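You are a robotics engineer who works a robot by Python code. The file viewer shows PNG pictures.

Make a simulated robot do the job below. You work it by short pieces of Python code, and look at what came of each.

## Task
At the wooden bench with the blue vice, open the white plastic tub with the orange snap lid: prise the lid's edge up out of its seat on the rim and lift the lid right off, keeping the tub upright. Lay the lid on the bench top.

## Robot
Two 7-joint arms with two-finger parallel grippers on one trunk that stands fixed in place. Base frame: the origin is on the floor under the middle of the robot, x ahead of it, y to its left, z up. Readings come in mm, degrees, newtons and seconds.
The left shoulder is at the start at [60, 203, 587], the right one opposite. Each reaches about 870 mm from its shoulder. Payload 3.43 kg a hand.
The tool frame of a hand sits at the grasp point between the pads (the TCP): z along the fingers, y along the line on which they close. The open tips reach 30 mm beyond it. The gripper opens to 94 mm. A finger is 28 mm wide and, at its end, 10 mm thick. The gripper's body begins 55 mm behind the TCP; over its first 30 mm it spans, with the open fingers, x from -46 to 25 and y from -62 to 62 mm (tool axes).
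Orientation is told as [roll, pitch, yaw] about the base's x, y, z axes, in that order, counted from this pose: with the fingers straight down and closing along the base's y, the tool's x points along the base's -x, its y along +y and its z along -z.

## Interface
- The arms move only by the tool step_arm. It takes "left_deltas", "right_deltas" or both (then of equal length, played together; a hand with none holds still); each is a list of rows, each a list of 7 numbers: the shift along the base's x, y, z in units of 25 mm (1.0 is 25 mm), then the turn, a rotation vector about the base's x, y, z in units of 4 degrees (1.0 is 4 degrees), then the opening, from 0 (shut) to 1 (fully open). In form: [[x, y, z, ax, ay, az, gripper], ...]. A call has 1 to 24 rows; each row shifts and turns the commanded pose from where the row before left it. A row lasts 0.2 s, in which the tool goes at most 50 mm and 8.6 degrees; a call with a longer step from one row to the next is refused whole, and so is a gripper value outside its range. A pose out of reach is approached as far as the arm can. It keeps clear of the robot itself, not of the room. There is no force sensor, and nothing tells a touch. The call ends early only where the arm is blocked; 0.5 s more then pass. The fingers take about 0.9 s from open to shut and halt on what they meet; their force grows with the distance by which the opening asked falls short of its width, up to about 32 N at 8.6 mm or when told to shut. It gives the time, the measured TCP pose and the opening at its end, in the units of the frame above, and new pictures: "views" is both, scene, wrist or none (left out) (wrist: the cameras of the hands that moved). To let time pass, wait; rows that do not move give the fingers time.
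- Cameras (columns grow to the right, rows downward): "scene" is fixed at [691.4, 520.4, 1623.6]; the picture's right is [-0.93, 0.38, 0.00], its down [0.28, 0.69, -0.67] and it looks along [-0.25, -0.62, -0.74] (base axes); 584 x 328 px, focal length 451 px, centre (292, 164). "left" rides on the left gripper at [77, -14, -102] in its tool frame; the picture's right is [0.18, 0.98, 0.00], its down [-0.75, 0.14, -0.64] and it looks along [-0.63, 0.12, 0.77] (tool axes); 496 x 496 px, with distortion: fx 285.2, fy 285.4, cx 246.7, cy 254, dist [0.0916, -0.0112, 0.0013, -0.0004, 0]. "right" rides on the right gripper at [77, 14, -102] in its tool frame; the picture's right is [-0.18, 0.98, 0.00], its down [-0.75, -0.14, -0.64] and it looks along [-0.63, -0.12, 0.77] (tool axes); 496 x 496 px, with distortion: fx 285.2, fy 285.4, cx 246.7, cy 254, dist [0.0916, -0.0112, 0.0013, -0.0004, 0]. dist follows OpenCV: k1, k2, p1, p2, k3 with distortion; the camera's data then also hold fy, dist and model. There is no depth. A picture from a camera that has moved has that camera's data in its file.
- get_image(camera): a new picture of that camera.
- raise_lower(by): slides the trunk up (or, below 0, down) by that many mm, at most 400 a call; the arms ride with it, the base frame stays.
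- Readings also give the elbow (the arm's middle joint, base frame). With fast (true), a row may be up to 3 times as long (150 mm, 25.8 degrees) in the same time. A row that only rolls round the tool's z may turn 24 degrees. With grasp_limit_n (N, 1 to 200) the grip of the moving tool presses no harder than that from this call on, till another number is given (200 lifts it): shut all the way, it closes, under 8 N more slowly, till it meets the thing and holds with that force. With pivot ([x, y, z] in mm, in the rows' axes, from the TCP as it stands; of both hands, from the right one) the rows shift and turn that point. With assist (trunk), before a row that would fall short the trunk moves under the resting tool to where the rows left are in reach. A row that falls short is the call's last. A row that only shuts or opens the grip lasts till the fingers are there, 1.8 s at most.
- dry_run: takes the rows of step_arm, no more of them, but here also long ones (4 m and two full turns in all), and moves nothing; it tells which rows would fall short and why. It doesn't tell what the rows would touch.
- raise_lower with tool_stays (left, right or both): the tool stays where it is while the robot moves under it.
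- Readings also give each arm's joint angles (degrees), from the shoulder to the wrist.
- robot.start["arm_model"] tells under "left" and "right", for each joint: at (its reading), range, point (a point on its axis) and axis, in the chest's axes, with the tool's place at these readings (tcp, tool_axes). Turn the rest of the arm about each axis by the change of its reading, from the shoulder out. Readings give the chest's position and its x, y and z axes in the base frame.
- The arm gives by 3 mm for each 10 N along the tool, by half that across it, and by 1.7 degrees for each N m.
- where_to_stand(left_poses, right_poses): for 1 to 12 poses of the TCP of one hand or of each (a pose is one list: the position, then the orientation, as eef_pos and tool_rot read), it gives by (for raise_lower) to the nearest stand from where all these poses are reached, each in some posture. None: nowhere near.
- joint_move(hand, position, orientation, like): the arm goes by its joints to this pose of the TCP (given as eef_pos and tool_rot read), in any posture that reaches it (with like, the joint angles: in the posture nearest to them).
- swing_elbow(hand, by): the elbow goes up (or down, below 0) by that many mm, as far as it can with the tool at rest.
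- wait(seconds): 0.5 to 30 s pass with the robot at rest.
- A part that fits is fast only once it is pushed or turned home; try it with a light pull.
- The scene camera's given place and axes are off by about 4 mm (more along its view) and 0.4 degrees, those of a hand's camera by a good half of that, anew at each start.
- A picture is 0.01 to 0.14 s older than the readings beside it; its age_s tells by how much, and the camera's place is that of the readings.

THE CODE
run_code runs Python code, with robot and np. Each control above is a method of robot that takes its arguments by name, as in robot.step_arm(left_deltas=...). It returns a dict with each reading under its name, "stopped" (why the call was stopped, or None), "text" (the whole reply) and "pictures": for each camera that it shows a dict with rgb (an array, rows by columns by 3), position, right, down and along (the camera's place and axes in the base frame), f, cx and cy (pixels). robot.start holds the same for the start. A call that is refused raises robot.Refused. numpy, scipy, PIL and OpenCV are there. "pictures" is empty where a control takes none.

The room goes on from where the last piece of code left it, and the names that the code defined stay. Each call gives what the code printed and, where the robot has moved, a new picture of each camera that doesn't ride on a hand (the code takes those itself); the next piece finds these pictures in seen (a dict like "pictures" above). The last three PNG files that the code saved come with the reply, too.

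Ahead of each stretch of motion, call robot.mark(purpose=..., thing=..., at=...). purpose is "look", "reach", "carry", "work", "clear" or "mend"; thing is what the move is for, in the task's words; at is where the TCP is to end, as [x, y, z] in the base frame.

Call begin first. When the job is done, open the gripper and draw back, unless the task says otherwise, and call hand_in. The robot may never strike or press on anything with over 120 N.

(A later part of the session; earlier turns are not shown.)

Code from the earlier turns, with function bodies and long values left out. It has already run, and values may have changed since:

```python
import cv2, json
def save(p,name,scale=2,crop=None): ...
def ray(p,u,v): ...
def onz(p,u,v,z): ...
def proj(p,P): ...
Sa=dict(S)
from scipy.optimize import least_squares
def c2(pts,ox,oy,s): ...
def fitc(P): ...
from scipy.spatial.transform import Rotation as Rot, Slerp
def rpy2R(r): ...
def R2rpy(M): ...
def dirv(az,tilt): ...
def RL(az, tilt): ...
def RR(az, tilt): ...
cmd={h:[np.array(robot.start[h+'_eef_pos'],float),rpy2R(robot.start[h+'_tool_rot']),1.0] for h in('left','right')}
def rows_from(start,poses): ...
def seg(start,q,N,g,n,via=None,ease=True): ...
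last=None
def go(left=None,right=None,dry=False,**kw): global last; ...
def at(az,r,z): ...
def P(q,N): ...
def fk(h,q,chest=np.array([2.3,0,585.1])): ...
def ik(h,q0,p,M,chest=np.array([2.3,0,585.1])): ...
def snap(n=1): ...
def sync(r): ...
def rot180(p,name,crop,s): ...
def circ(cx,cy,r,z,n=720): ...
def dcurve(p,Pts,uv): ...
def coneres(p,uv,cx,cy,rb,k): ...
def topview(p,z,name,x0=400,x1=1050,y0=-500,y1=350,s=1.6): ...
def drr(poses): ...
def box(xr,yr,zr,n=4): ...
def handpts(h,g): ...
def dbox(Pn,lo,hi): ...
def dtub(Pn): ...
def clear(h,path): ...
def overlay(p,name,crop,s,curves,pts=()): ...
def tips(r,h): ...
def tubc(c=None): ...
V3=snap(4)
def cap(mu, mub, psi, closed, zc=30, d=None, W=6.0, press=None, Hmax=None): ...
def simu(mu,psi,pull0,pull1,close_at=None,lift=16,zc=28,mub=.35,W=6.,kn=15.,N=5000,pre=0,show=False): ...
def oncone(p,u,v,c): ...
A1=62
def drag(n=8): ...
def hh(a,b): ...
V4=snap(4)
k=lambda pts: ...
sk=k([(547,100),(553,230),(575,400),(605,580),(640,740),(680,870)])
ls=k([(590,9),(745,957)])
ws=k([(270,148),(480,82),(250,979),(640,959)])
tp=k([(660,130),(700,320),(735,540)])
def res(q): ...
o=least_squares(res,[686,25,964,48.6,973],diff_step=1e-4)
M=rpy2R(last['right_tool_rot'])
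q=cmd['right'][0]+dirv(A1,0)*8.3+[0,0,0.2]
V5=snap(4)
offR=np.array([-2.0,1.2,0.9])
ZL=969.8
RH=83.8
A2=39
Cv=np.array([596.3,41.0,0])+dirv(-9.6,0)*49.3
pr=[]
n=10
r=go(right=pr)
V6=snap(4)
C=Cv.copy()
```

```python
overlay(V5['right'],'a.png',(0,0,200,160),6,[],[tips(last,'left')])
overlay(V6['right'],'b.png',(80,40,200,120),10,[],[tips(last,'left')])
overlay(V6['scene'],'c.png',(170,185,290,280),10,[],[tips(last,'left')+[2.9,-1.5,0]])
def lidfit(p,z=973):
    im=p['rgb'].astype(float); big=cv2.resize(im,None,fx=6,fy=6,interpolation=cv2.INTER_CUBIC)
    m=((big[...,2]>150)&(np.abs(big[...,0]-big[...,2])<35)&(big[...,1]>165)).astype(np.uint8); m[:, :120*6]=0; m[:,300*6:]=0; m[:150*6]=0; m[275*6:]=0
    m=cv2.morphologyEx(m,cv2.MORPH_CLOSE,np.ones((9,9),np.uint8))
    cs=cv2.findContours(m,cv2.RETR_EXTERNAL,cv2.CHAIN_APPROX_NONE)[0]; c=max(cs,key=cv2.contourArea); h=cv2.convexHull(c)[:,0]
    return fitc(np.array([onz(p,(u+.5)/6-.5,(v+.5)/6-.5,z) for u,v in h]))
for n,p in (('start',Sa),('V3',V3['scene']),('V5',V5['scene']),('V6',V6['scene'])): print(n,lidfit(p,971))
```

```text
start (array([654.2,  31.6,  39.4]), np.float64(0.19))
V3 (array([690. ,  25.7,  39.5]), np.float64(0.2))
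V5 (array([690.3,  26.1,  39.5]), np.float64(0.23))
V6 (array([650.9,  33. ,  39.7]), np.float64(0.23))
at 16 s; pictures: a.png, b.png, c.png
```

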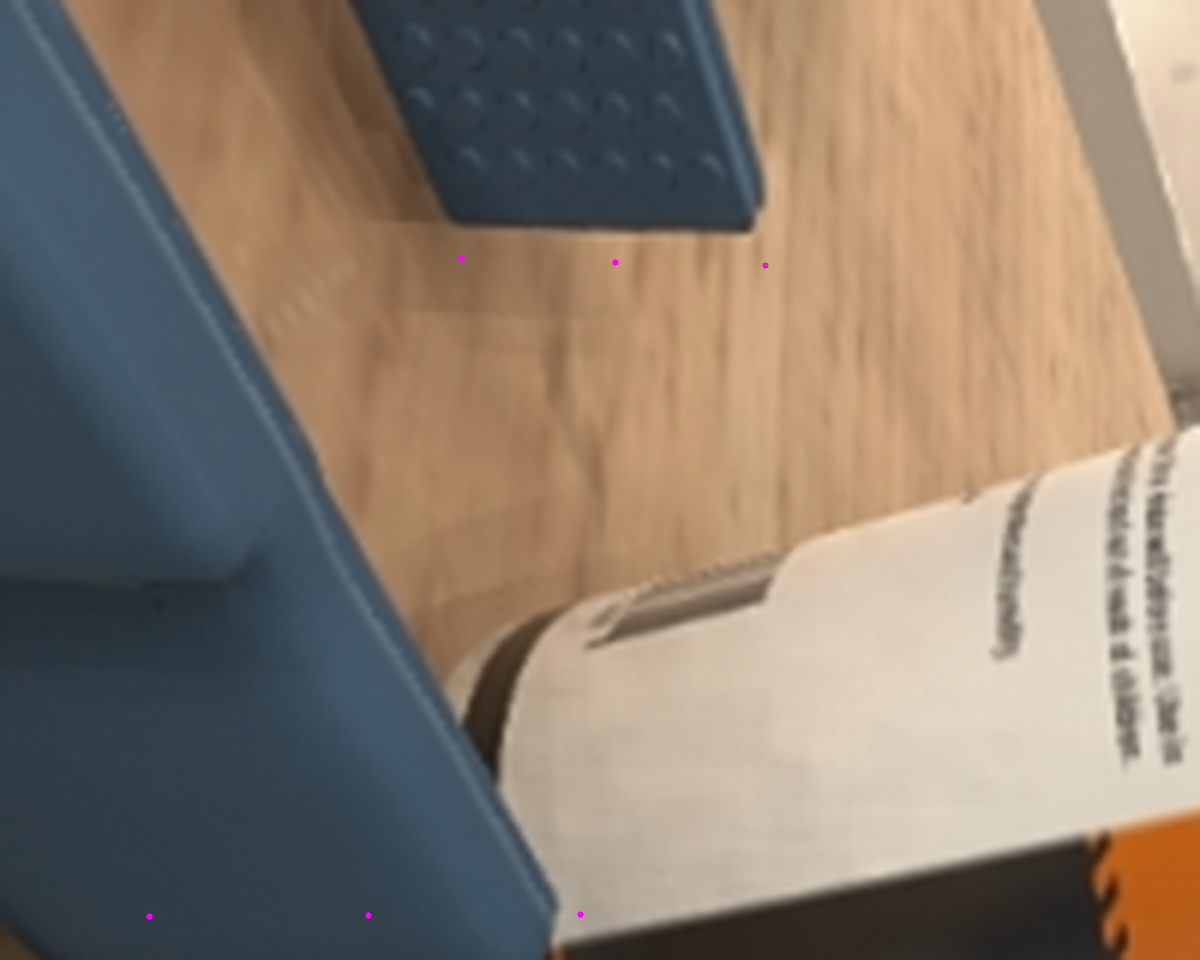

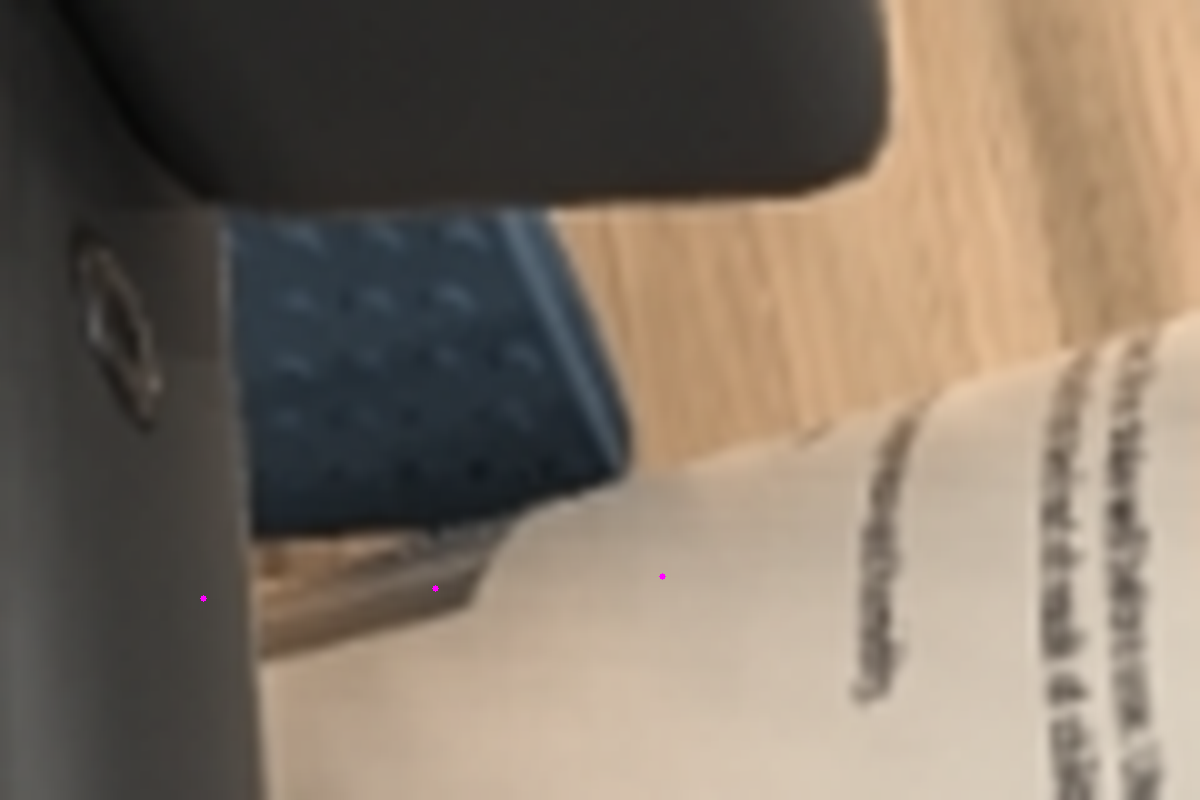

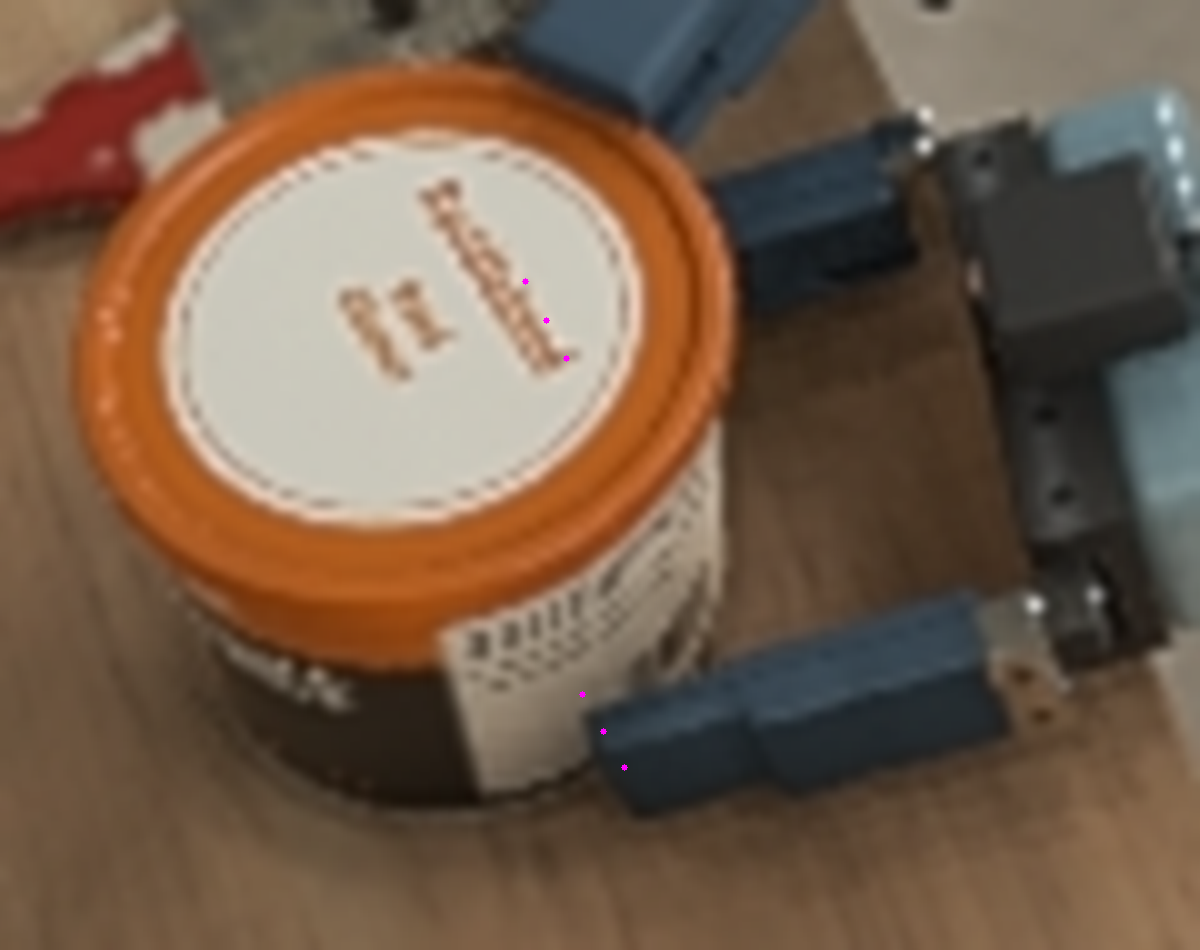

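```python
q=cmd['left'][0]+dirv(-9.6,0)*6+[0,0,-0.3]
robot.mark(purpose='reach',thing='white plastic tub (seat the holding fingers on its wall)',at=[602.,40.,902.4])
r=go(left=seg(cmd['left'],q,cmd['left'][1],1.0,3))
V7=snap(4); print(lidfit(V7['scene'],971))
overlay(V7['right'],'r.png',(30,30,330,280),4,tubc(),[tips(r,'right'),tips(r,'left')])
def flow(a,b,boxes):
    A=cv2.cvtColor(a['rgb'],cv2.COLOR_RGB2GRAY).astype(np.float32);B=cv2.cvtColor(b['rgb'],cv2.COLOR_RGB2GRAY).astype(np.float32)
    for n,(x0,y0,x1,y1) in boxes.items():
        T=cv2.resize(A[y0:y1,x0:x1],None,fx=5,fy=5,interpolation=cv2.INTER_CUBIC);m=14
        I=cv2.resize(B[y0-m:y1+m,x0-m:x1+m],None,fx=5,fy=5,interpolation=cv2.INTER_CUBIC)
        c=cv2.matchTemplate(I,T,cv2.TM_CCOEFF_NORMED);_,v,_,l=cv2.minMaxLoc(c);print(n,np.array(l)/5-m,round(v,2))
BX={'label top':(183,108,210,150),'stripe low':(112,140,140,165),'lid end':(212,48,242,75),'can':(252,105,285,150),'barcode':(108,92,135,110)}
flow(V6['right'],V7['right'],BX)
```

```text
t: 16.9
left_eef_pos: [599.3, 40.0, 903.4]
left_tool_rot: [0.2, -79.8, -10.3]
left_finger_gap: 94.1
left_joint angles: [3.6, 14.7, 47.7, 93.4, -96.8, 38.8, 74.6]
left_elbow: [169.7, 296.1, 896.9]
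right_eef_pos: [582.1, -21.2, 968.4]
right_tool_rot: [90.0, -0.3, -51.6]
right_finger_gap: 8.6
right_joint angles: [-44.5, 8.6, -20.2, 87.0, 61.7, 14.2, 13.0]
right_elbow: [127.3, -268.7, 916.5]
left joints allow a turn about the tool's z of: [240.0, -100.0]
trunk travel left (down, up): [-141.0, 109.0]
chest position: [1.0, 0.3, 585.1]
chest axes: [[1.0, 0.0, -0.0024], [0.0, 1.0, 0.0], [0.0024, 0.0, 1.0]]
left err [-5.2 -0.1  2.7] [ 0.1  0.2 -0.1]
right err [ 0.3 -0.  -0.5] [-0.2 -0.2 -0.6]
(array([652.9,  32.2,  39.7]), np.float64(0.17))
label top [-0.2  0.2] 1.0
stripe low [2. 0.] 1.0
lid end [-0.2  0. ] 1.0
can [-1.4 -2. ] 0.93
barcode [0.  0.8] 0.97
at 17 s; pictures: scene, r.png
```

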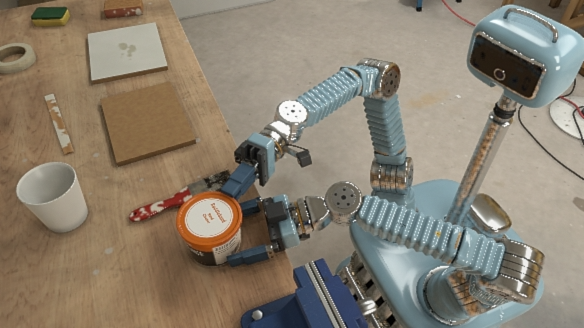

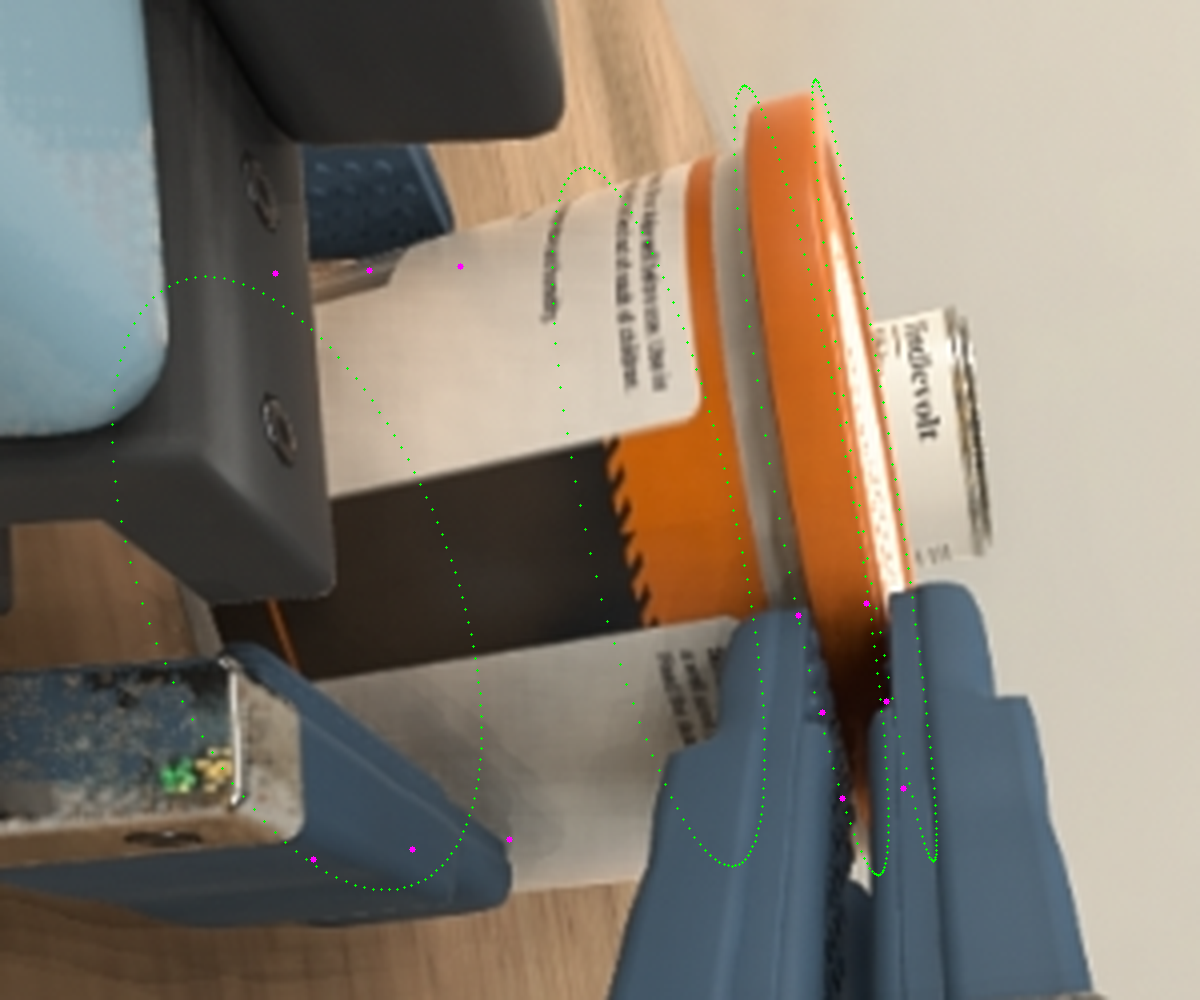

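```python
pR0=cmd['right'][0].copy(); MR0=cmd['right'][1].copy(); pL0=cmd['left'][0].copy(); ML0=cmd['left'][1].copy()
ax=dirv(-9.6,0)
pr=[[pR0+np.array([0,0,z])-ax*h,MR0,0.0] for z,h in((1,.7),(2,1.4),(2,1.4),(2,1.4),(2,1.4),(2,1.4))]
pl=[[pL0,ML0,g] for g in(1,.96,.96,.92,.885,.885)]
robot.mark(purpose='work',thing='white plastic tub (grip its wall to hold it down)',at=[599.,40.,903.])
r=go(pl,pr)
V8=snap(4); print(lidfit(V8['scene'],971)); flow(V7['right'],V8['right'],BX)
save(V8['right'],'r.png',4,(30,30,330,280)); save(V8['scene'],'s.png',6,(150,120,340,290))
```

```text
t: 18.5
left_eef_pos: [601.9, 39.8, 902.4]
left_tool_rot: [0.4, -79.9, -10.4]
left_finger_gap: 82.5
left_joint angles: [3.5, 15.0, 47.5, 93.1, -97.2, 38.6, 74.8]
left_elbow: [172.5, 294.2, 901.5]
right_eef_pos: [577.4, -19.5, 973.1]
right_tool_rot: [90.1, 0.0, -51.0]
right_finger_gap: 10.6
right_joint angles: [-44.8, 8.3, -20.3, 86.9, 61.1, 14.9, 14.0]
right_elbow: [128.6, -269.3, 918.3]
left joints allow a turn about the tool's z of: [240.0, -100.0]
right joints allow a turn about the tool's z of: [160.0, -290.0]
trunk travel left (down, up): [-141.0, 109.0]
chest position: [0.8, 0.3, 585.2]
chest axes: [[1.0, 0.0, -0.002], [0.0, 1.0, 0.0001], [0.002, -0.0001, 1.0]]
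left err [-2.6 -0.3  1.7] [ 0.1  0.1 -0. ]
right err [-3.   1.4  2.2] [ 0.1 -0.1  0. ]
(array([666. ,  30.9,  39.4]), np.float64(0.26))
label top [ 2.4 13.2] 0.9
stripe low [ 1.6 12.6] 1.0
lid end [-14.    8.4] 0.67
can [-1.8  5. ] 0.94
barcode [14.   7.8] 0.7
at 19 s; pictures: scene, r.png, s.png
```

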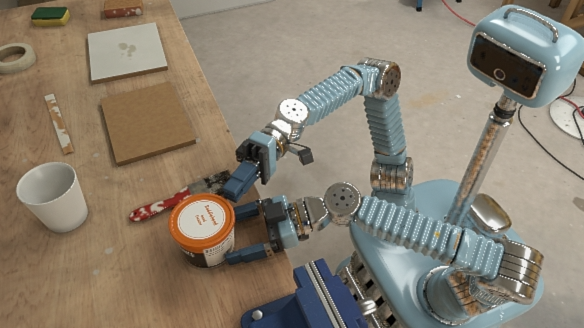

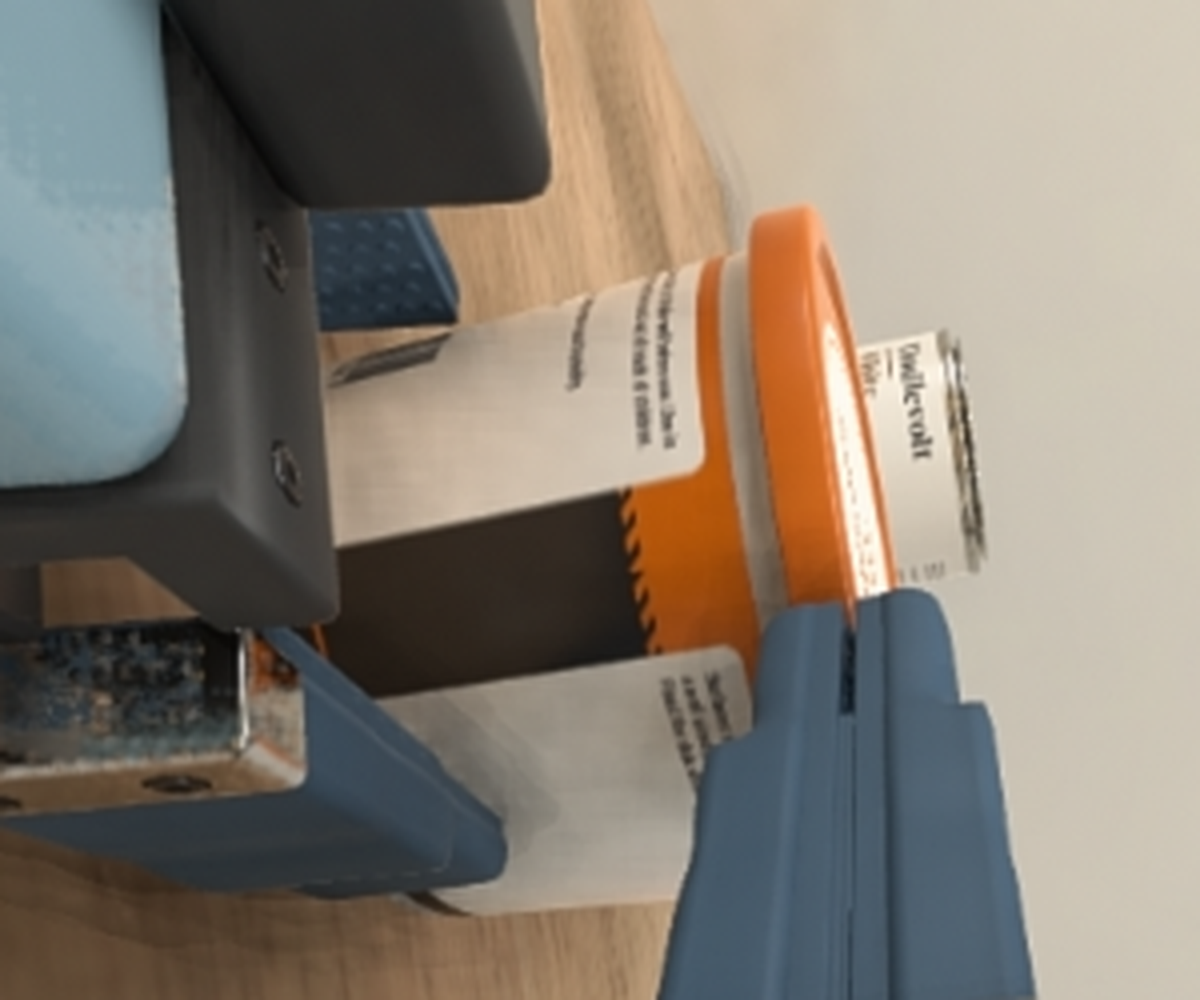

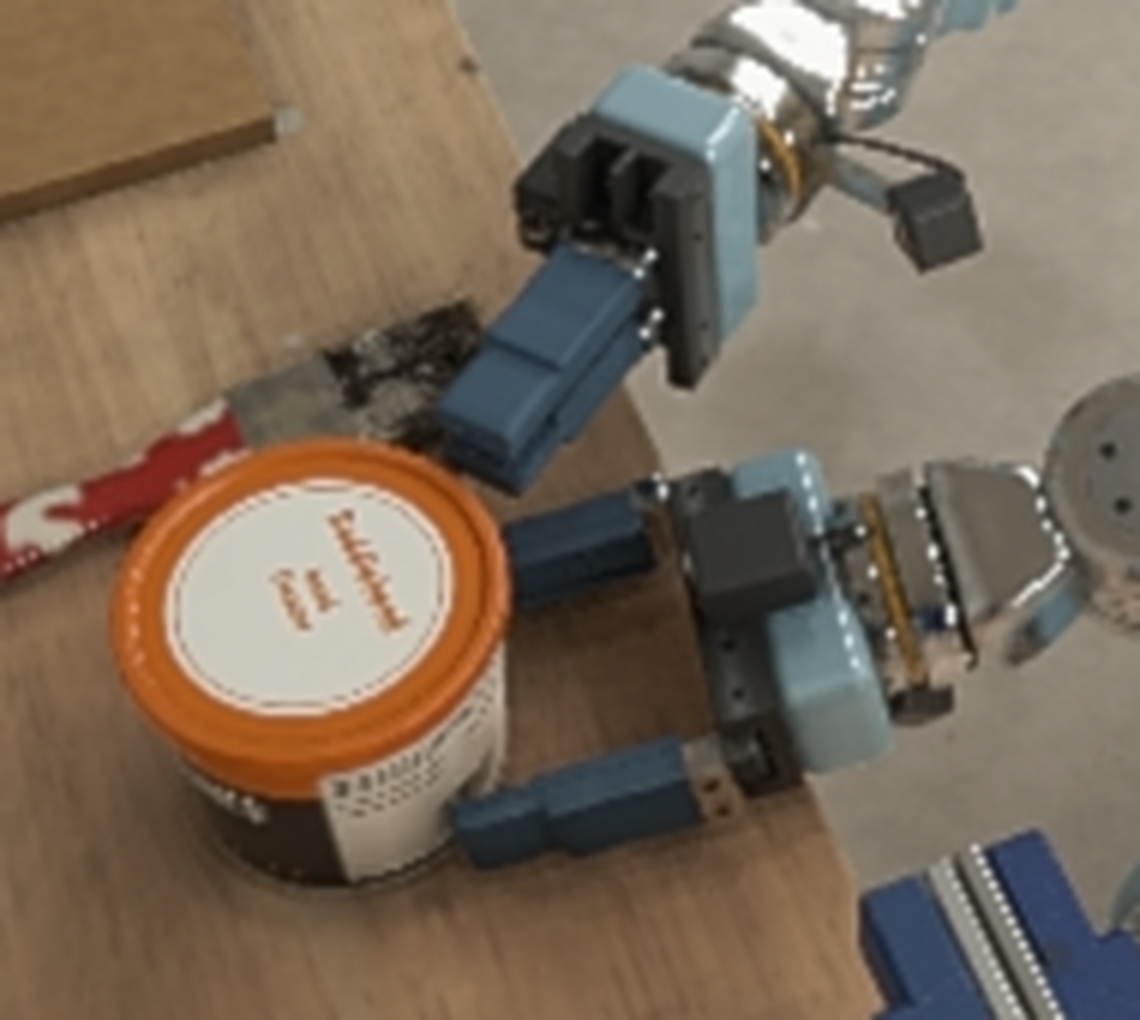

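```python
k=lambda pts:c2(pts,30,30,4)
sk=k([(750,260),(756,380),(772,500),(785,590)]); ls=k([(780,211)]); ws=k([(500,320),(700,262),(500,912),(670,903)])
def res(q): return np.r_[dcurve(V8['right'],circ(q[0],q[1],57.7,964.3),sk),coneres(V8['right'],ls,q[0],q[1],57.7,0),coneres(V8['right'],ws,q[0],q[1],49,.07)]
o=least_squares(res,[660,30],diff_step=1e-4);print(o.x.round(1),o.fun.round(1), V8['right']['position'])
C=np.array([661.5,30.8,0]); cmd['right'][2]=0.0
AL=-16; AR=61; v_=dirv(AL,0); u_=dirv(AL-90,0)
def RLr(az,t,roll): return RL(az,t)@Rot.from_euler('z',roll,degrees=True).as_matrix()
for s in(40,-40): print(s,RLr(AL,15,s)[:,1].round(2))
ML=RLr(AL,15,40) if RLr(AL,15,40)[2,1]>0 else RLr(AL,15,-40)
dAB=ML@[0,95,0]; zB=971.5-dAB[2]; RB=48.8+.07*(zB-880)
B=C+RB*(np.cos(np.radians(18))*u_-np.sin(np.radians(18))*v_)+[0,0,zB]; TL=B-ML@[14,-47.5,30]; A=B+dAB
print('TCP',TL.round(1),'A',A.round(1),(A-C)@u_,(A-C)@v_,'B',B.round(1))
def box(xr,yr,zr,n=7): return np.array([[x,y,z] for x in np.linspace(*xr,n) for y in np.linspace(*yr,n) for z in np.linspace(*zr,n)])
def handpts(h,g):
    w=g*47+.5; s=-14 if h=='left' else 14; d={}
    d['finger']=np.vstack([box((-14,14),(k*w,k*(w+10)),(10,30)) for k in(1,-1)]+[box((-15,15),(k*(w-1.5),k*(w+19)),(-55,10),9) for k in(1,-1)])
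    d['body']=np.vstack([box((-25,25),(-max(55,w+15),max(55,w+15)),(-85,-55),9),box((-46,0),(-40,40),(-85,-55)),box((-30,30),(-55,55),(-120,-85),9),box((-42,42),(-42,42),(-250,-120),9)])
    d['cam']=box((62,100),(s-18,s+18),(-125,-87)); return d
offL=np.array([-2.2,0,1.6]); offR=np.array([-2.2,1.2,1.6])
def spline(start,keys,n):
    from scipy.interpolate import PchipInterpolator as Pc
    ks=[(0,*start)]+keys; t=[k[0] for k in ks]
    Pp=Pc(t,[k[1] for k in ks]); G=Pc(t,[k[3] for k in ks]); Rv=Pc(t,[Rot.from_matrix(k[2]@start[1].T).as_rotvec() for k in ks])
    return [[Pp(i),Rot.from_rotvec(Rv(i)).as_matrix()@start[1],float(np.clip(G(i),0,1))] for i in range(1,n+1)]
Mm=Rot.from_rotvec(.22*Rot.from_matrix(ML@cmd['left'][1].T).as_rotvec()).as_matrix()@cmd['left'][1]
Mn=Rot.from_rotvec(.9*Rot.from_matrix(ML@cmd['left'][1].T).as_rotvec()).as_matrix()@cmd['left'][1]
pl=spline(cmd['left'],[(3,np.array([578,43,918.]),Mm,1.),(8,TL-offL-v_*52+u_*3+[0,0,6],Mn,1.),(13,TL-offL-v_*4+u_*3+[0,0,7],ML,1.)],13)
MR=RR(AR,-2)
def tcpR(tipr,z=969.5): return C-dirv(AR,0)*tipr+[0,0,z]-MR[:,2]*30
pr=spline(cmd['right'],[(4,np.array([592,-45,971.]),RR(51,-1),.25),(8,tcpR(66)-offR,MR,.25),(13,tcpR(66)-offR,MR,.25)],13)
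clear('left',[[p+offL,M,g] for p,M,g in pl]); clear('right',[[p+offR,M,g] for p,M,g in pr[:8]])
for a,b in zip(pl,pr): d=hh(a,b); print(min(d,key=d.get),min(d.values()),end='; ')
fin=[TL-offL,ML,1.];finR=[tcpR(54.5)-offR,MR,.1]; print(hh(fin,finR))
print(go(pl+[fin,[TL-offL-[0,0,9],ML,1.]],pr+[finR,finR],dry=True)['text'])
```

```text
[659.6  30.2] [ 0.1  0.4  0.4  0.9  0.1 -0.5 -0.6 -0.8 -0.1] [450.8 -25.1 987. ]
40 [0.37 0.69 0.62]
-40 [ 0.05  0.78 -0.62]
TCP [622.9  19.8 960.1] A [668.2  54.1 971.5] -24.197951304022745 0.021352007611085463 B [632.9 -11.5 912.5]
left 0 [590.  42. 907.] finger b6 v50 t6 br54 m228 | body b11 v46 t64 br85 m259 | cam b32 v90 t121 br136 m307
left 1 [581.  43. 913.] finger b9 v46 t12 br53 m228 | body b19 v42 t70 br92 m262 | cam b41 v82 t131 br145 m316
left 2 [576.  43. 920.] finger b12 v44 t14 br54 m229 | body b27 v40 t74 br97 m265 | cam b45 v75 t135 br152 m322
left 3 [574.  42. 929.] finger b16 v45 t10 br55 m229 | body b33 v38 t76 br101 m266 | cam b46 v65 t136 br157 m328
left 4 [573.  40. 941.] finger b22 v47 t3 br58 m229 | body b40 v34 t78 br105 m268 | cam b46 v54 t135 br163 m335
left 5 [573.  37. 953.] finger b28 v51 t0 br60 m229 | body b47 v32 t79 br110 m269 | cam b46 v45 t134 br169 m342
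left 6 [572.  34. 962.] finger b33 v57 t1 br62 m229 | body b52 v31 t81 br113 m270 | cam b48 v38 t132 br173 m346
left 7 [572.  31. 966.] finger b34 v61 t1 br62 m228 | body b55 v33 t81 br114 m270 | cam b51 v36 t130 br174 m348
left 8 [575.  29. 966.] finger b33 v64 t2 br60 m225 | body b53 v33 t78 br111 m267 | cam b49 v37 t127 br172 m346
left 9 [582.  26. 967.] finger b33 v67 t3 br57 m222 | body b49 v33 t71 br106 m262 | cam b43 v38 t119 br168 m342
left 10 [592.  24. 967.] finger b33 v70 t4 br55 m219 | body b46 v33 t60 br99 m256 | cam b35 v39 t108 br162 m337
left 11 [604.  21. 967.] finger b32 v73 t4 br53 m216 | body b44 v33 t48 br91 m249 | cam b24 v41 t96 br154 m331
left 12 [618.  18. 967.] finger b32 v76 t4 br51 m212 | body b44 v33 t34 br83 m242 | cam b16 v44 t82 br147 m324
right 0 [580. -27. 973.] finger b69 v162 t12 br53 m194 | body b37 v211 t97 br25 m152 | cam b104 v177 t143 br126 m262
right 1 [583. -34. 973.] finger b65 v168 t16 br47 m184 | body b37 v220 t99 br22 m139 | cam b102 v190 t144 br120 m249
right 2 [586. -40. 973.] finger b62 v173 t18 br44 m175 | body b36 v228 t100 br19 m126 | cam b99 v203 t145 br115 m237
right 3 [590. -44. 973.] finger b60 v176 t19 br43 m168 | body b36 v235 t100 br19 m114 | cam b97 v213 t145 br110 m225
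right 4 [596. -47. 972.] finger b59 v179 t17 br41 m161 | body b34 v241 t99 br17 m99 | cam b93 v224 t143 br103 m212
right 5 [604. -50. 971.] finger b58 v182 t15 br40 m154 | body b32 v247 t96 br15 m83 | cam b87 v234 t140 br94 m196
right 6 [612. -52. 969.] finger b56 v184 t12 br38 m149 | body b30 v251 t94 br13 m68 | cam b83 v242 t137 br86 m184
right 7 [615. -53. 968.] finger b55 v184 t12 br37 m148 | body b29 v252 t93 br12 m62 | cam b82 v246 t136 br83 m178
finger-finger 26; finger-finger 24; finger-finger 21; finger-finger 19; finger-finger 15; finger-finger 18; finger-finger 25; finger-finger 29; finger-finger 26; finger-finger 19; finger-finger 9; finger-finger 3; finger-finger 2; {'finger-finger': 6, 'finger-body': 49, 'finger-cam': 73, 'body-finger': 50, 'body-body': 58, 'body-cam': 62, 'cam-finger': 125, 'cam-body': 148, 'cam-cam': 146}
every row is in reach
at 19 s; pictures: scene
```

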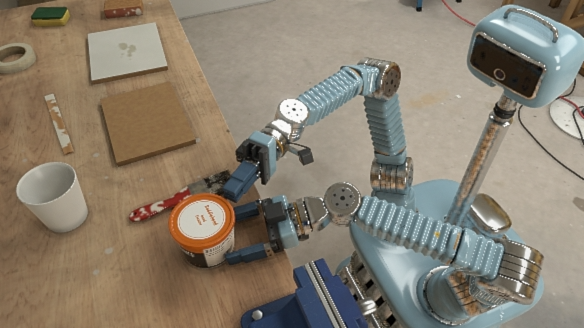

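```python
C=np.array([660.5,30.0,0]); AR=64
ML=RLr(AL,15,44); dAB=ML@[0,95,0]; zB=971.5-dAB[2]; RB=48.8+.07*(zB-880)
B=C+RB*(np.cos(np.radians(20))*u_-np.sin(np.radians(20))*v_)+[0,0,zB]; TL=B-ML@[14,-47.5,30]; A=B+dAB
print('TCP',TL.round(1),'A',A.round(1),(A-C)@u_,(A-C)@v_,'B',B.round(1))
rv=Rot.from_matrix(ML@cmd['left'][1].T).as_rotvec(); Mi=lambda s:Rot.from_rotvec(s*rv).as_matrix()@cmd['left'][1]
pl=spline(cmd['left'],[(3,np.array([568,44,919.]),Mi(.22),1.),(8,TL-offL-v_*60+u_*3+[0,0,10],Mi(.93),1.),(13,TL-offL-v_*2+u_*3.5+[0,0,6],ML,1.)],13)
MR=RR(AR,-2)
pr=spline(cmd['right'],[(5,np.array([590,-56,973.]),RR(52,-1),.2),(13,tcpR(80)-offR,MR,.2)],13)
clear('left',[[p+offL,M,g] for p,M,g in pl]); clear('right',[[p+offR,M,g] for p,M,g in pr[2::3]])
for a,b in zip(pl,pr): d=hh(a,b); print(min(d,key=d.get),min(d.values()),end='; ')
fin=[TL-offL,ML,1.];finR=[tcpR(54.5)-offR,MR,.2]; print(hh(fin,finR)); clear('left',[[TL,ML,1.]])
print(go(pl+[fin,[TL-offL-[0,0,9],ML,1.]],pr+[finR,finR],dry=True)['text'])
q=np.array(last['left_joint angles'])
for i,(p,M,g) in enumerate(pl):
    q,e=ik('left',q,p,M)
    if i%4==0: pts=fk('left',q)[2]; print(i,q.round(),'elbow',pts[3].round(),'wrist',pts[5].round())
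```

```text
TCP [620.3  17.4 957.1] A [665.9  49.9 971.5] -20.65452721953766 -0.2749755447483189 B [630.7 -11.1 907.8]
left 0 [586.  42. 908.] finger b6 v49 t9 br54 m229 | body b13 v45 t67 br88 m261 | cam b37 v89 t125 br139 m310
left 1 [572.  44. 914.] finger b9 v45 t18 br54 m230 | body b23 v41 t77 br98 m266 | cam b50 v81 t138 br152 m321
left 2 [566.  44. 921.] finger b12 v43 t21 br56 m232 | body b33 v38 t83 br105 m270 | cam b55 v72 t144 br160 m329
left 3 [564.  43. 930.] finger b16 v44 t17 br58 m232 | body b41 v36 t85 br109 m271 | cam b56 v62 t145 br166 m335
left 4 [563.  41. 942.] finger b21 v47 t9 br61 m232 | body b48 v35 t87 br113 m273 | cam b56 v49 t144 br172 m343
left 5 [562.  38. 954.] finger b26 v52 t7 br62 m232 | body b53 v33 t89 br118 m275 | cam b54 v38 t142 br178 m350
left 6 [562.  34. 963.] finger b30 v59 t8 br63 m232 | body b58 v32 t90 br121 m276 | cam b58 v32 t140 br183 m355
left 7 [562.  31. 967.] finger b31 v64 t8 br62 m231 | body b60 v34 t90 br121 m276 | cam b60 v30 t138 br184 m356
left 8 [565.  28. 967.] finger b31 v68 t6 br59 m228 | body b57 v36 t86 br117 m272 | cam b58 v32 t134 br181 m354
left 9 [573.  25. 967.] finger b30 v71 t6 br56 m224 | body b52 v36 t77 br110 m266 | cam b50 v34 t125 br175 m348
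left 10 [586.  22. 966.] finger b29 v75 t6 br52 m219 | body b45 v37 t65 br100 m258 | cam b39 v36 t112 br166 m341
left 11 [601.  18. 965.] finger b28 v79 t5 br49 m214 | body b40 v37 t50 br89 m249 | cam b26 v39 t97 br157 m333
left 12 [617.  15. 963.] finger b25 v82 t4 br45 m210 | body b38 v36 t33 br78 m239 | cam b15 v43 t80 br147 m324
right 0 [583. -45. 974.] finger b67 v178 t19 br49 m173 | body b38 v233 t104 br22 m127 | cam b102 v206 t148 br118 m237
right 1 [590. -58. 974.] finger b64 v190 t24 br47 m154 | body b37 v251 t110 br20 m100 | cam b97 v234 t152 br109 m211
right 2 [599. -65. 973.] finger b63 v196 t27 br45 m142 | body b35 v263 t110 br18 m77 | cam b91 v253 t153 br99 m189
right 3 [609. -69. 970.] finger b59 v200 t25 br41 m134 | body b31 v270 t109 br14 m56 | cam b84 v266 t151 br87 m169
finger-finger 27; finger-finger 29; finger-finger 29; finger-finger 27; finger-finger 26; finger-finger 27; finger-finger 29; finger-finger 31; finger-finger 31; finger-finger 27; finger-finger 21; finger-finger 16; finger-finger 13; {'finger-finger': 8, 'finger-body': 51, 'finger-cam': 79, 'body-finger': 55, 'body-body': 64, 'body-cam': 67, 'cam-finger': 128, 'cam-body': 156, 'cam-cam': 157}
left 0 [620.  17. 957.] finger b19 v80 t-2 br43 m211 | body b32 v31 t29 br75 m240 | cam b9 v40 t79 br148 m326
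every row is in reach
0 [  4.  13.  48.  95. -95.  38.  72.] elbow [161. 298. 903.] wrist [390.  79. 942.]
4 [  6.  10.  51.  91. -80.  37.  36.] elbow [144. 299. 907.] wrist [371.  88. 983.]
8 [  4.  14.  55.  82. -73.  44.   6.] elbow [168. 294. 902.] wrist [ 376.   82. 1017.]
12 [ -2.  25.  53.  71. -78.  47.   1.] elbow [223. 274. 883.] wrist [ 429.   69. 1015.]
at 19 s; pictures: scene
```

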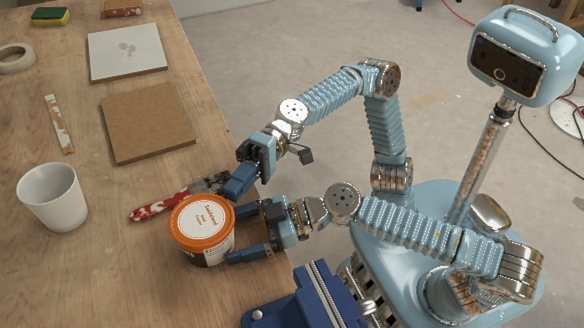

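```python
robot.mark(purpose='mend',thing='white plastic tub (new hold: press on top, brace the wall)',at=[float(v) for v in pl[-1][0]+offL])
r=go(pl,pr)
V9=snap(4); print(lidfit(V9['scene'],971))
overlay(V9['right'],'r.png',(30,30,330,280),4,tubc(),[tips(r,'right'),tips(r,'left')])
overlay(V9['left'],'l.png',(80,100,400,340),4,tubc(),[tips(r,'left')])
save(V9['scene'],'s.png',6,(150,120,340,290))
```

```text
t: 22.1
left_eef_pos: [616.3, 14.1, 963.5]
left_tool_rot: [69.0, -44.2, -91.0]
left_finger_gap: 92.6
left_joint angles: [-2.0, 24.3, 53.8, 71.0, -78.6, 47.3, 0.9]
left_elbow: [218.0, 273.0, 885.3]
right_eef_pos: [611.7, -68.7, 967.3]
right_tool_rot: [91.9, 0.0, -25.9]
right_finger_gap: 17.9
right_joint angles: [-25.6, 21.9, -24.2, 64.5, 77.6, 62.4, 5.9]
right_elbow: [209.4, -255.0, 894.9]
left joints allow a turn about the tool's z of: [170.0, -170.0]
right joints allow a turn about the tool's z of: [160.0, -180.0]
trunk travel left (down, up): [-141.0, 109.0]
chest position: [1.1, 0.2, 584.9]
chest axes: [[1.0, 0.0, -0.0027], [0.0, 1.0, 0.0002], [0.0027, -0.0002, 1.0]]
left err [-3.3 -0.4  2. ] [-0.2 -0.1  0.1]
right err [-2.8  1.4  0.4] [-0.1  0.   0.1]
(array([665.9,  30.9,  39.6]), np.float64(0.22))
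at 22 s; pictures: scene, r.png, l.png, s.png
```

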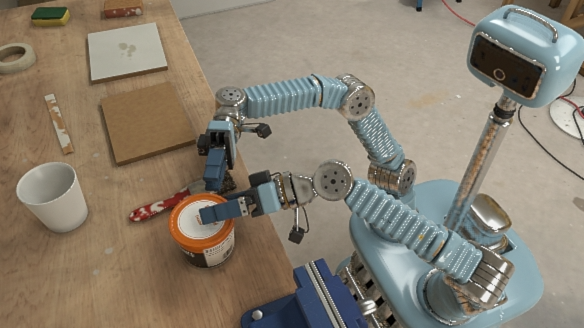

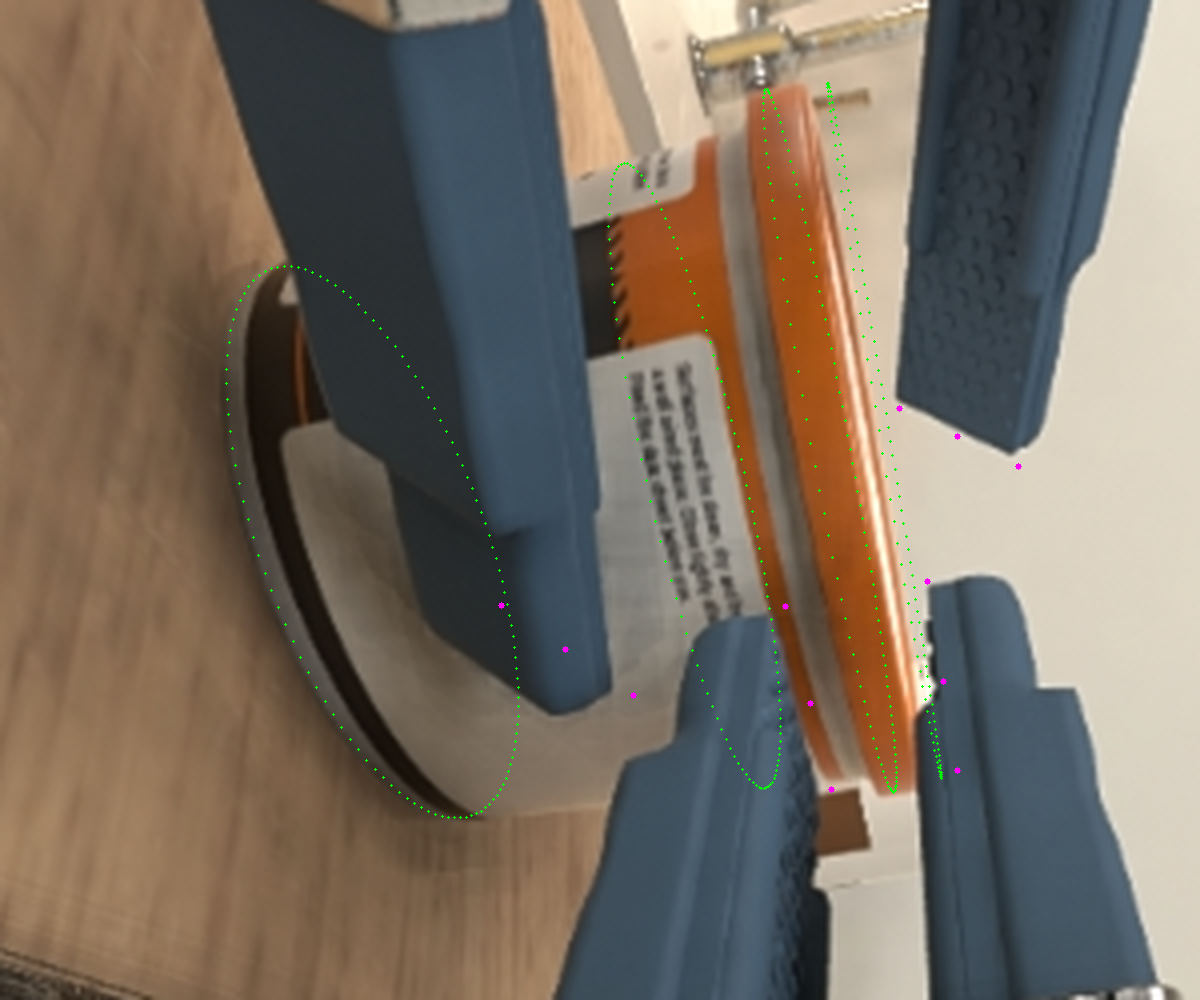

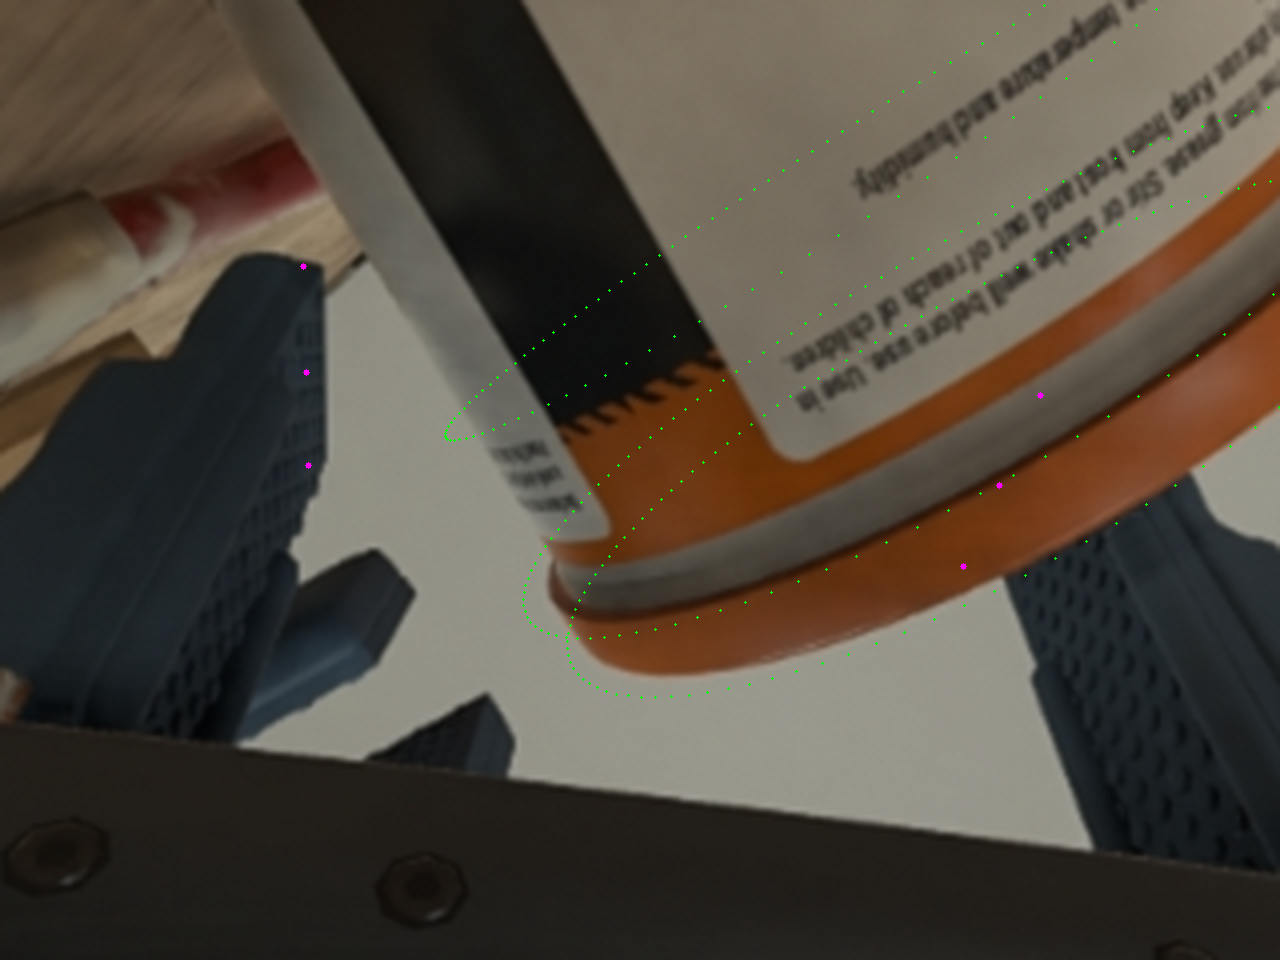

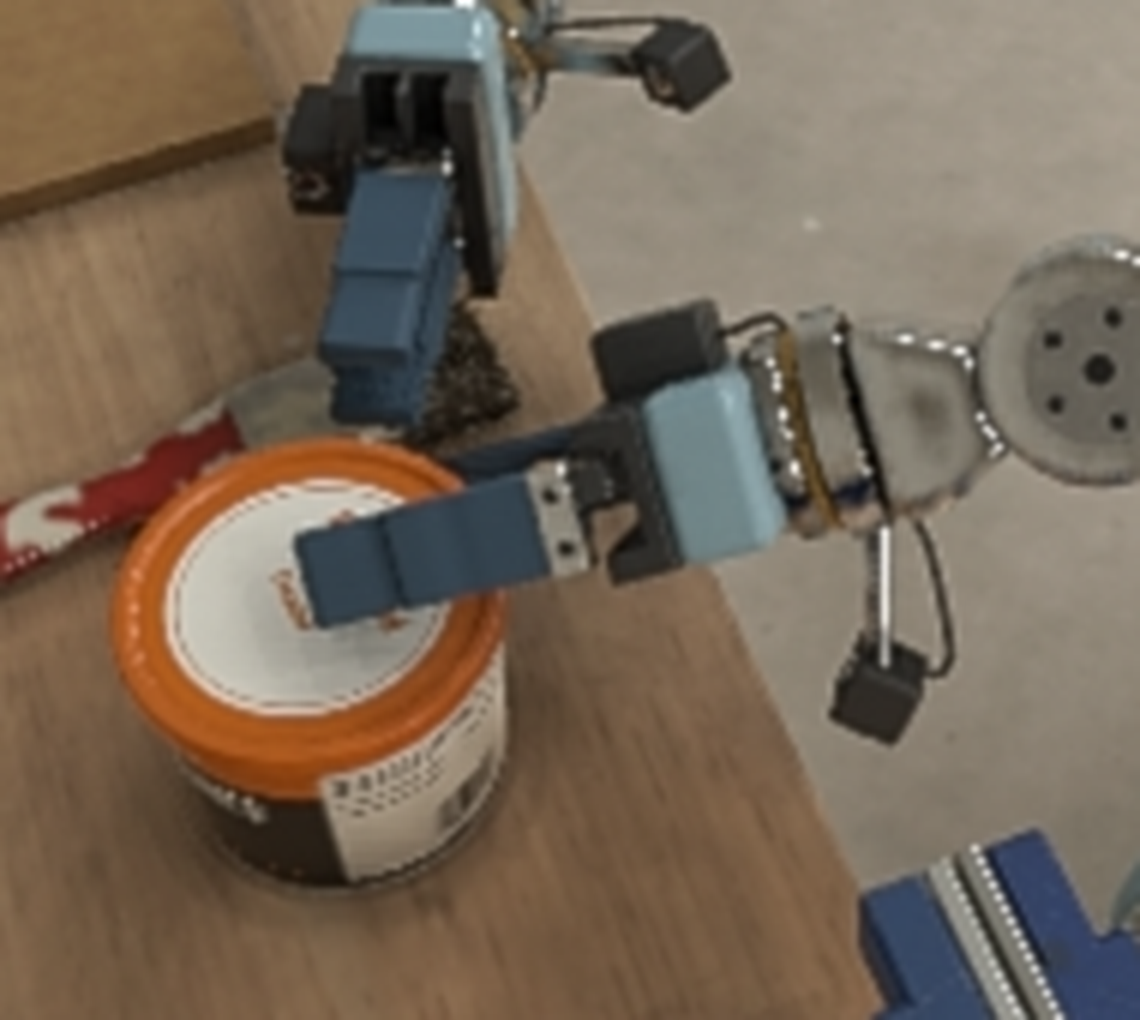

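```python
def lid_in_cam(p,sk,ls,ws,x0):
    def res(q): return np.r_[dcurve(p,circ(q[0],q[1],57.7,q[2]),sk),coneres(p,ls,q[0],q[1],57.7,0),coneres(p,ws,q[0],q[1],49.1,.07)]
    o=least_squares(res,x0,diff_step=1e-4); d=o.x-p['position']; print(o.x.round(1),np.abs(o.fun).max().round(1))
    return np.array([d@p['right'],d@p['down'],d@p['along']])
k5=lambda pts:c2(pts,110,30,5)
c5=lid_in_cam(V5['right'],k5([(535,200),(545,330),(568,500),(592,650),(610,750)]),k5([(580,120)]),k5([(260,262),(470,199),(220,1113),(370,1102)]),[685,25,964])
c9=lid_in_cam(V9['right'],k([(749,130),(760,260),(782,400),(812,560),(845,700),(865,770)]),k([(778,88),(893,794)]),k([(600,169),(690,146),(510,817),(595,806),(835,780)]),[660,30,964])
Ax=np.stack([V9['right'][n] for n in('right','down','along')],1)
dW=Ax@(c9-c5); print('move to match V5',dW.round(1),'along',dW@dirv(AR,0),'side',dW@dirv(AR+90,0))
```

```text
[684.8  25.  964.5] 0.7
[661.6  30.6 961.7] 0.8
move to match V5 [12.5 23.6 -2.3] along 26.679194979843086 side -0.9438412540110205
at 22 s; pictures: none, as the robot has not moved
```

```python
pL1=cmd['left'][0]+dirv(54,0)*4.6+[0,0,-6.0]
pl=seg(cmd['left'],pL1+[0,0,1.5],ML,1.,3); pl+=seg(pl[-1],pL1+[0,0,-7],ML,1.,4,ease=False); pl+=[pl[-1]]*3
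pR1=cmd['right'][0]+dirv(AR,0)*28.2+dirv(AR+90,0)*-0.9+[0,0,-0.8]
pr=seg(cmd['right'],pR1,MR,.21,8); pr+=[[pR1,MR,.21],[pR1,MR,0.]]
robot.mark(purpose='reach',thing="orange snap lid's edge (tub held down by the left hand)",at=[float(v) for v in pR1+offR])
r=go(pl,pr)
V10=snap(4); print(lidfit(V10['scene'],971))
save(V10['right'],'r.png',4,(30,10,330,280)); save(V10['left'],'l.png',3,(60,60,420,340)); save(V10['scene'],'s.png',6,(150,120,340,290))
```

```text
t: 24.5
left_eef_pos: [617.7, 17.4, 956.9]
left_tool_rot: [70.9, -43.6, -92.5]
left_finger_gap: 93.8
left_joint angles: [-0.3, 23.3, 53.1, 73.7, -79.9, 44.3, 2.4]
left_elbow: [214.9, 279.8, 884.4]
right_eef_pos: [624.4, -45.7, 968.0]
right_tool_rot: [91.7, 0.0, -25.8]
right_finger_gap: 8.8
right_joint angles: [-26.4, 25.2, -23.4, 61.0, 77.5, 60.5, 7.3]
right_elbow: [225.1, -243.6, 887.2]
left joints allow a turn about the tool's z of: [170.0, -170.0]
right joints allow a turn about the tool's z of: [160.0, -180.0]
trunk travel left (down, up): [-141.0, 109.0]
chest position: [0.7, 0.1, 584.9]
chest axes: [[1.0, 0.0, -0.0019], [0.0, 1.0, 0.0004], [0.0019, -0.0004, 1.0]]
left err [-4.6 -0.9  8.4] [ 0.4 -1.5 -0.1]
right err [-3.3 -0.6  1.9] [-0.3  0.1  0.2]
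(array([666.2,  31.8,  39.7]), np.float64(0.33))
at 25 s; pictures: scene, r.png, l.png, s.png
```

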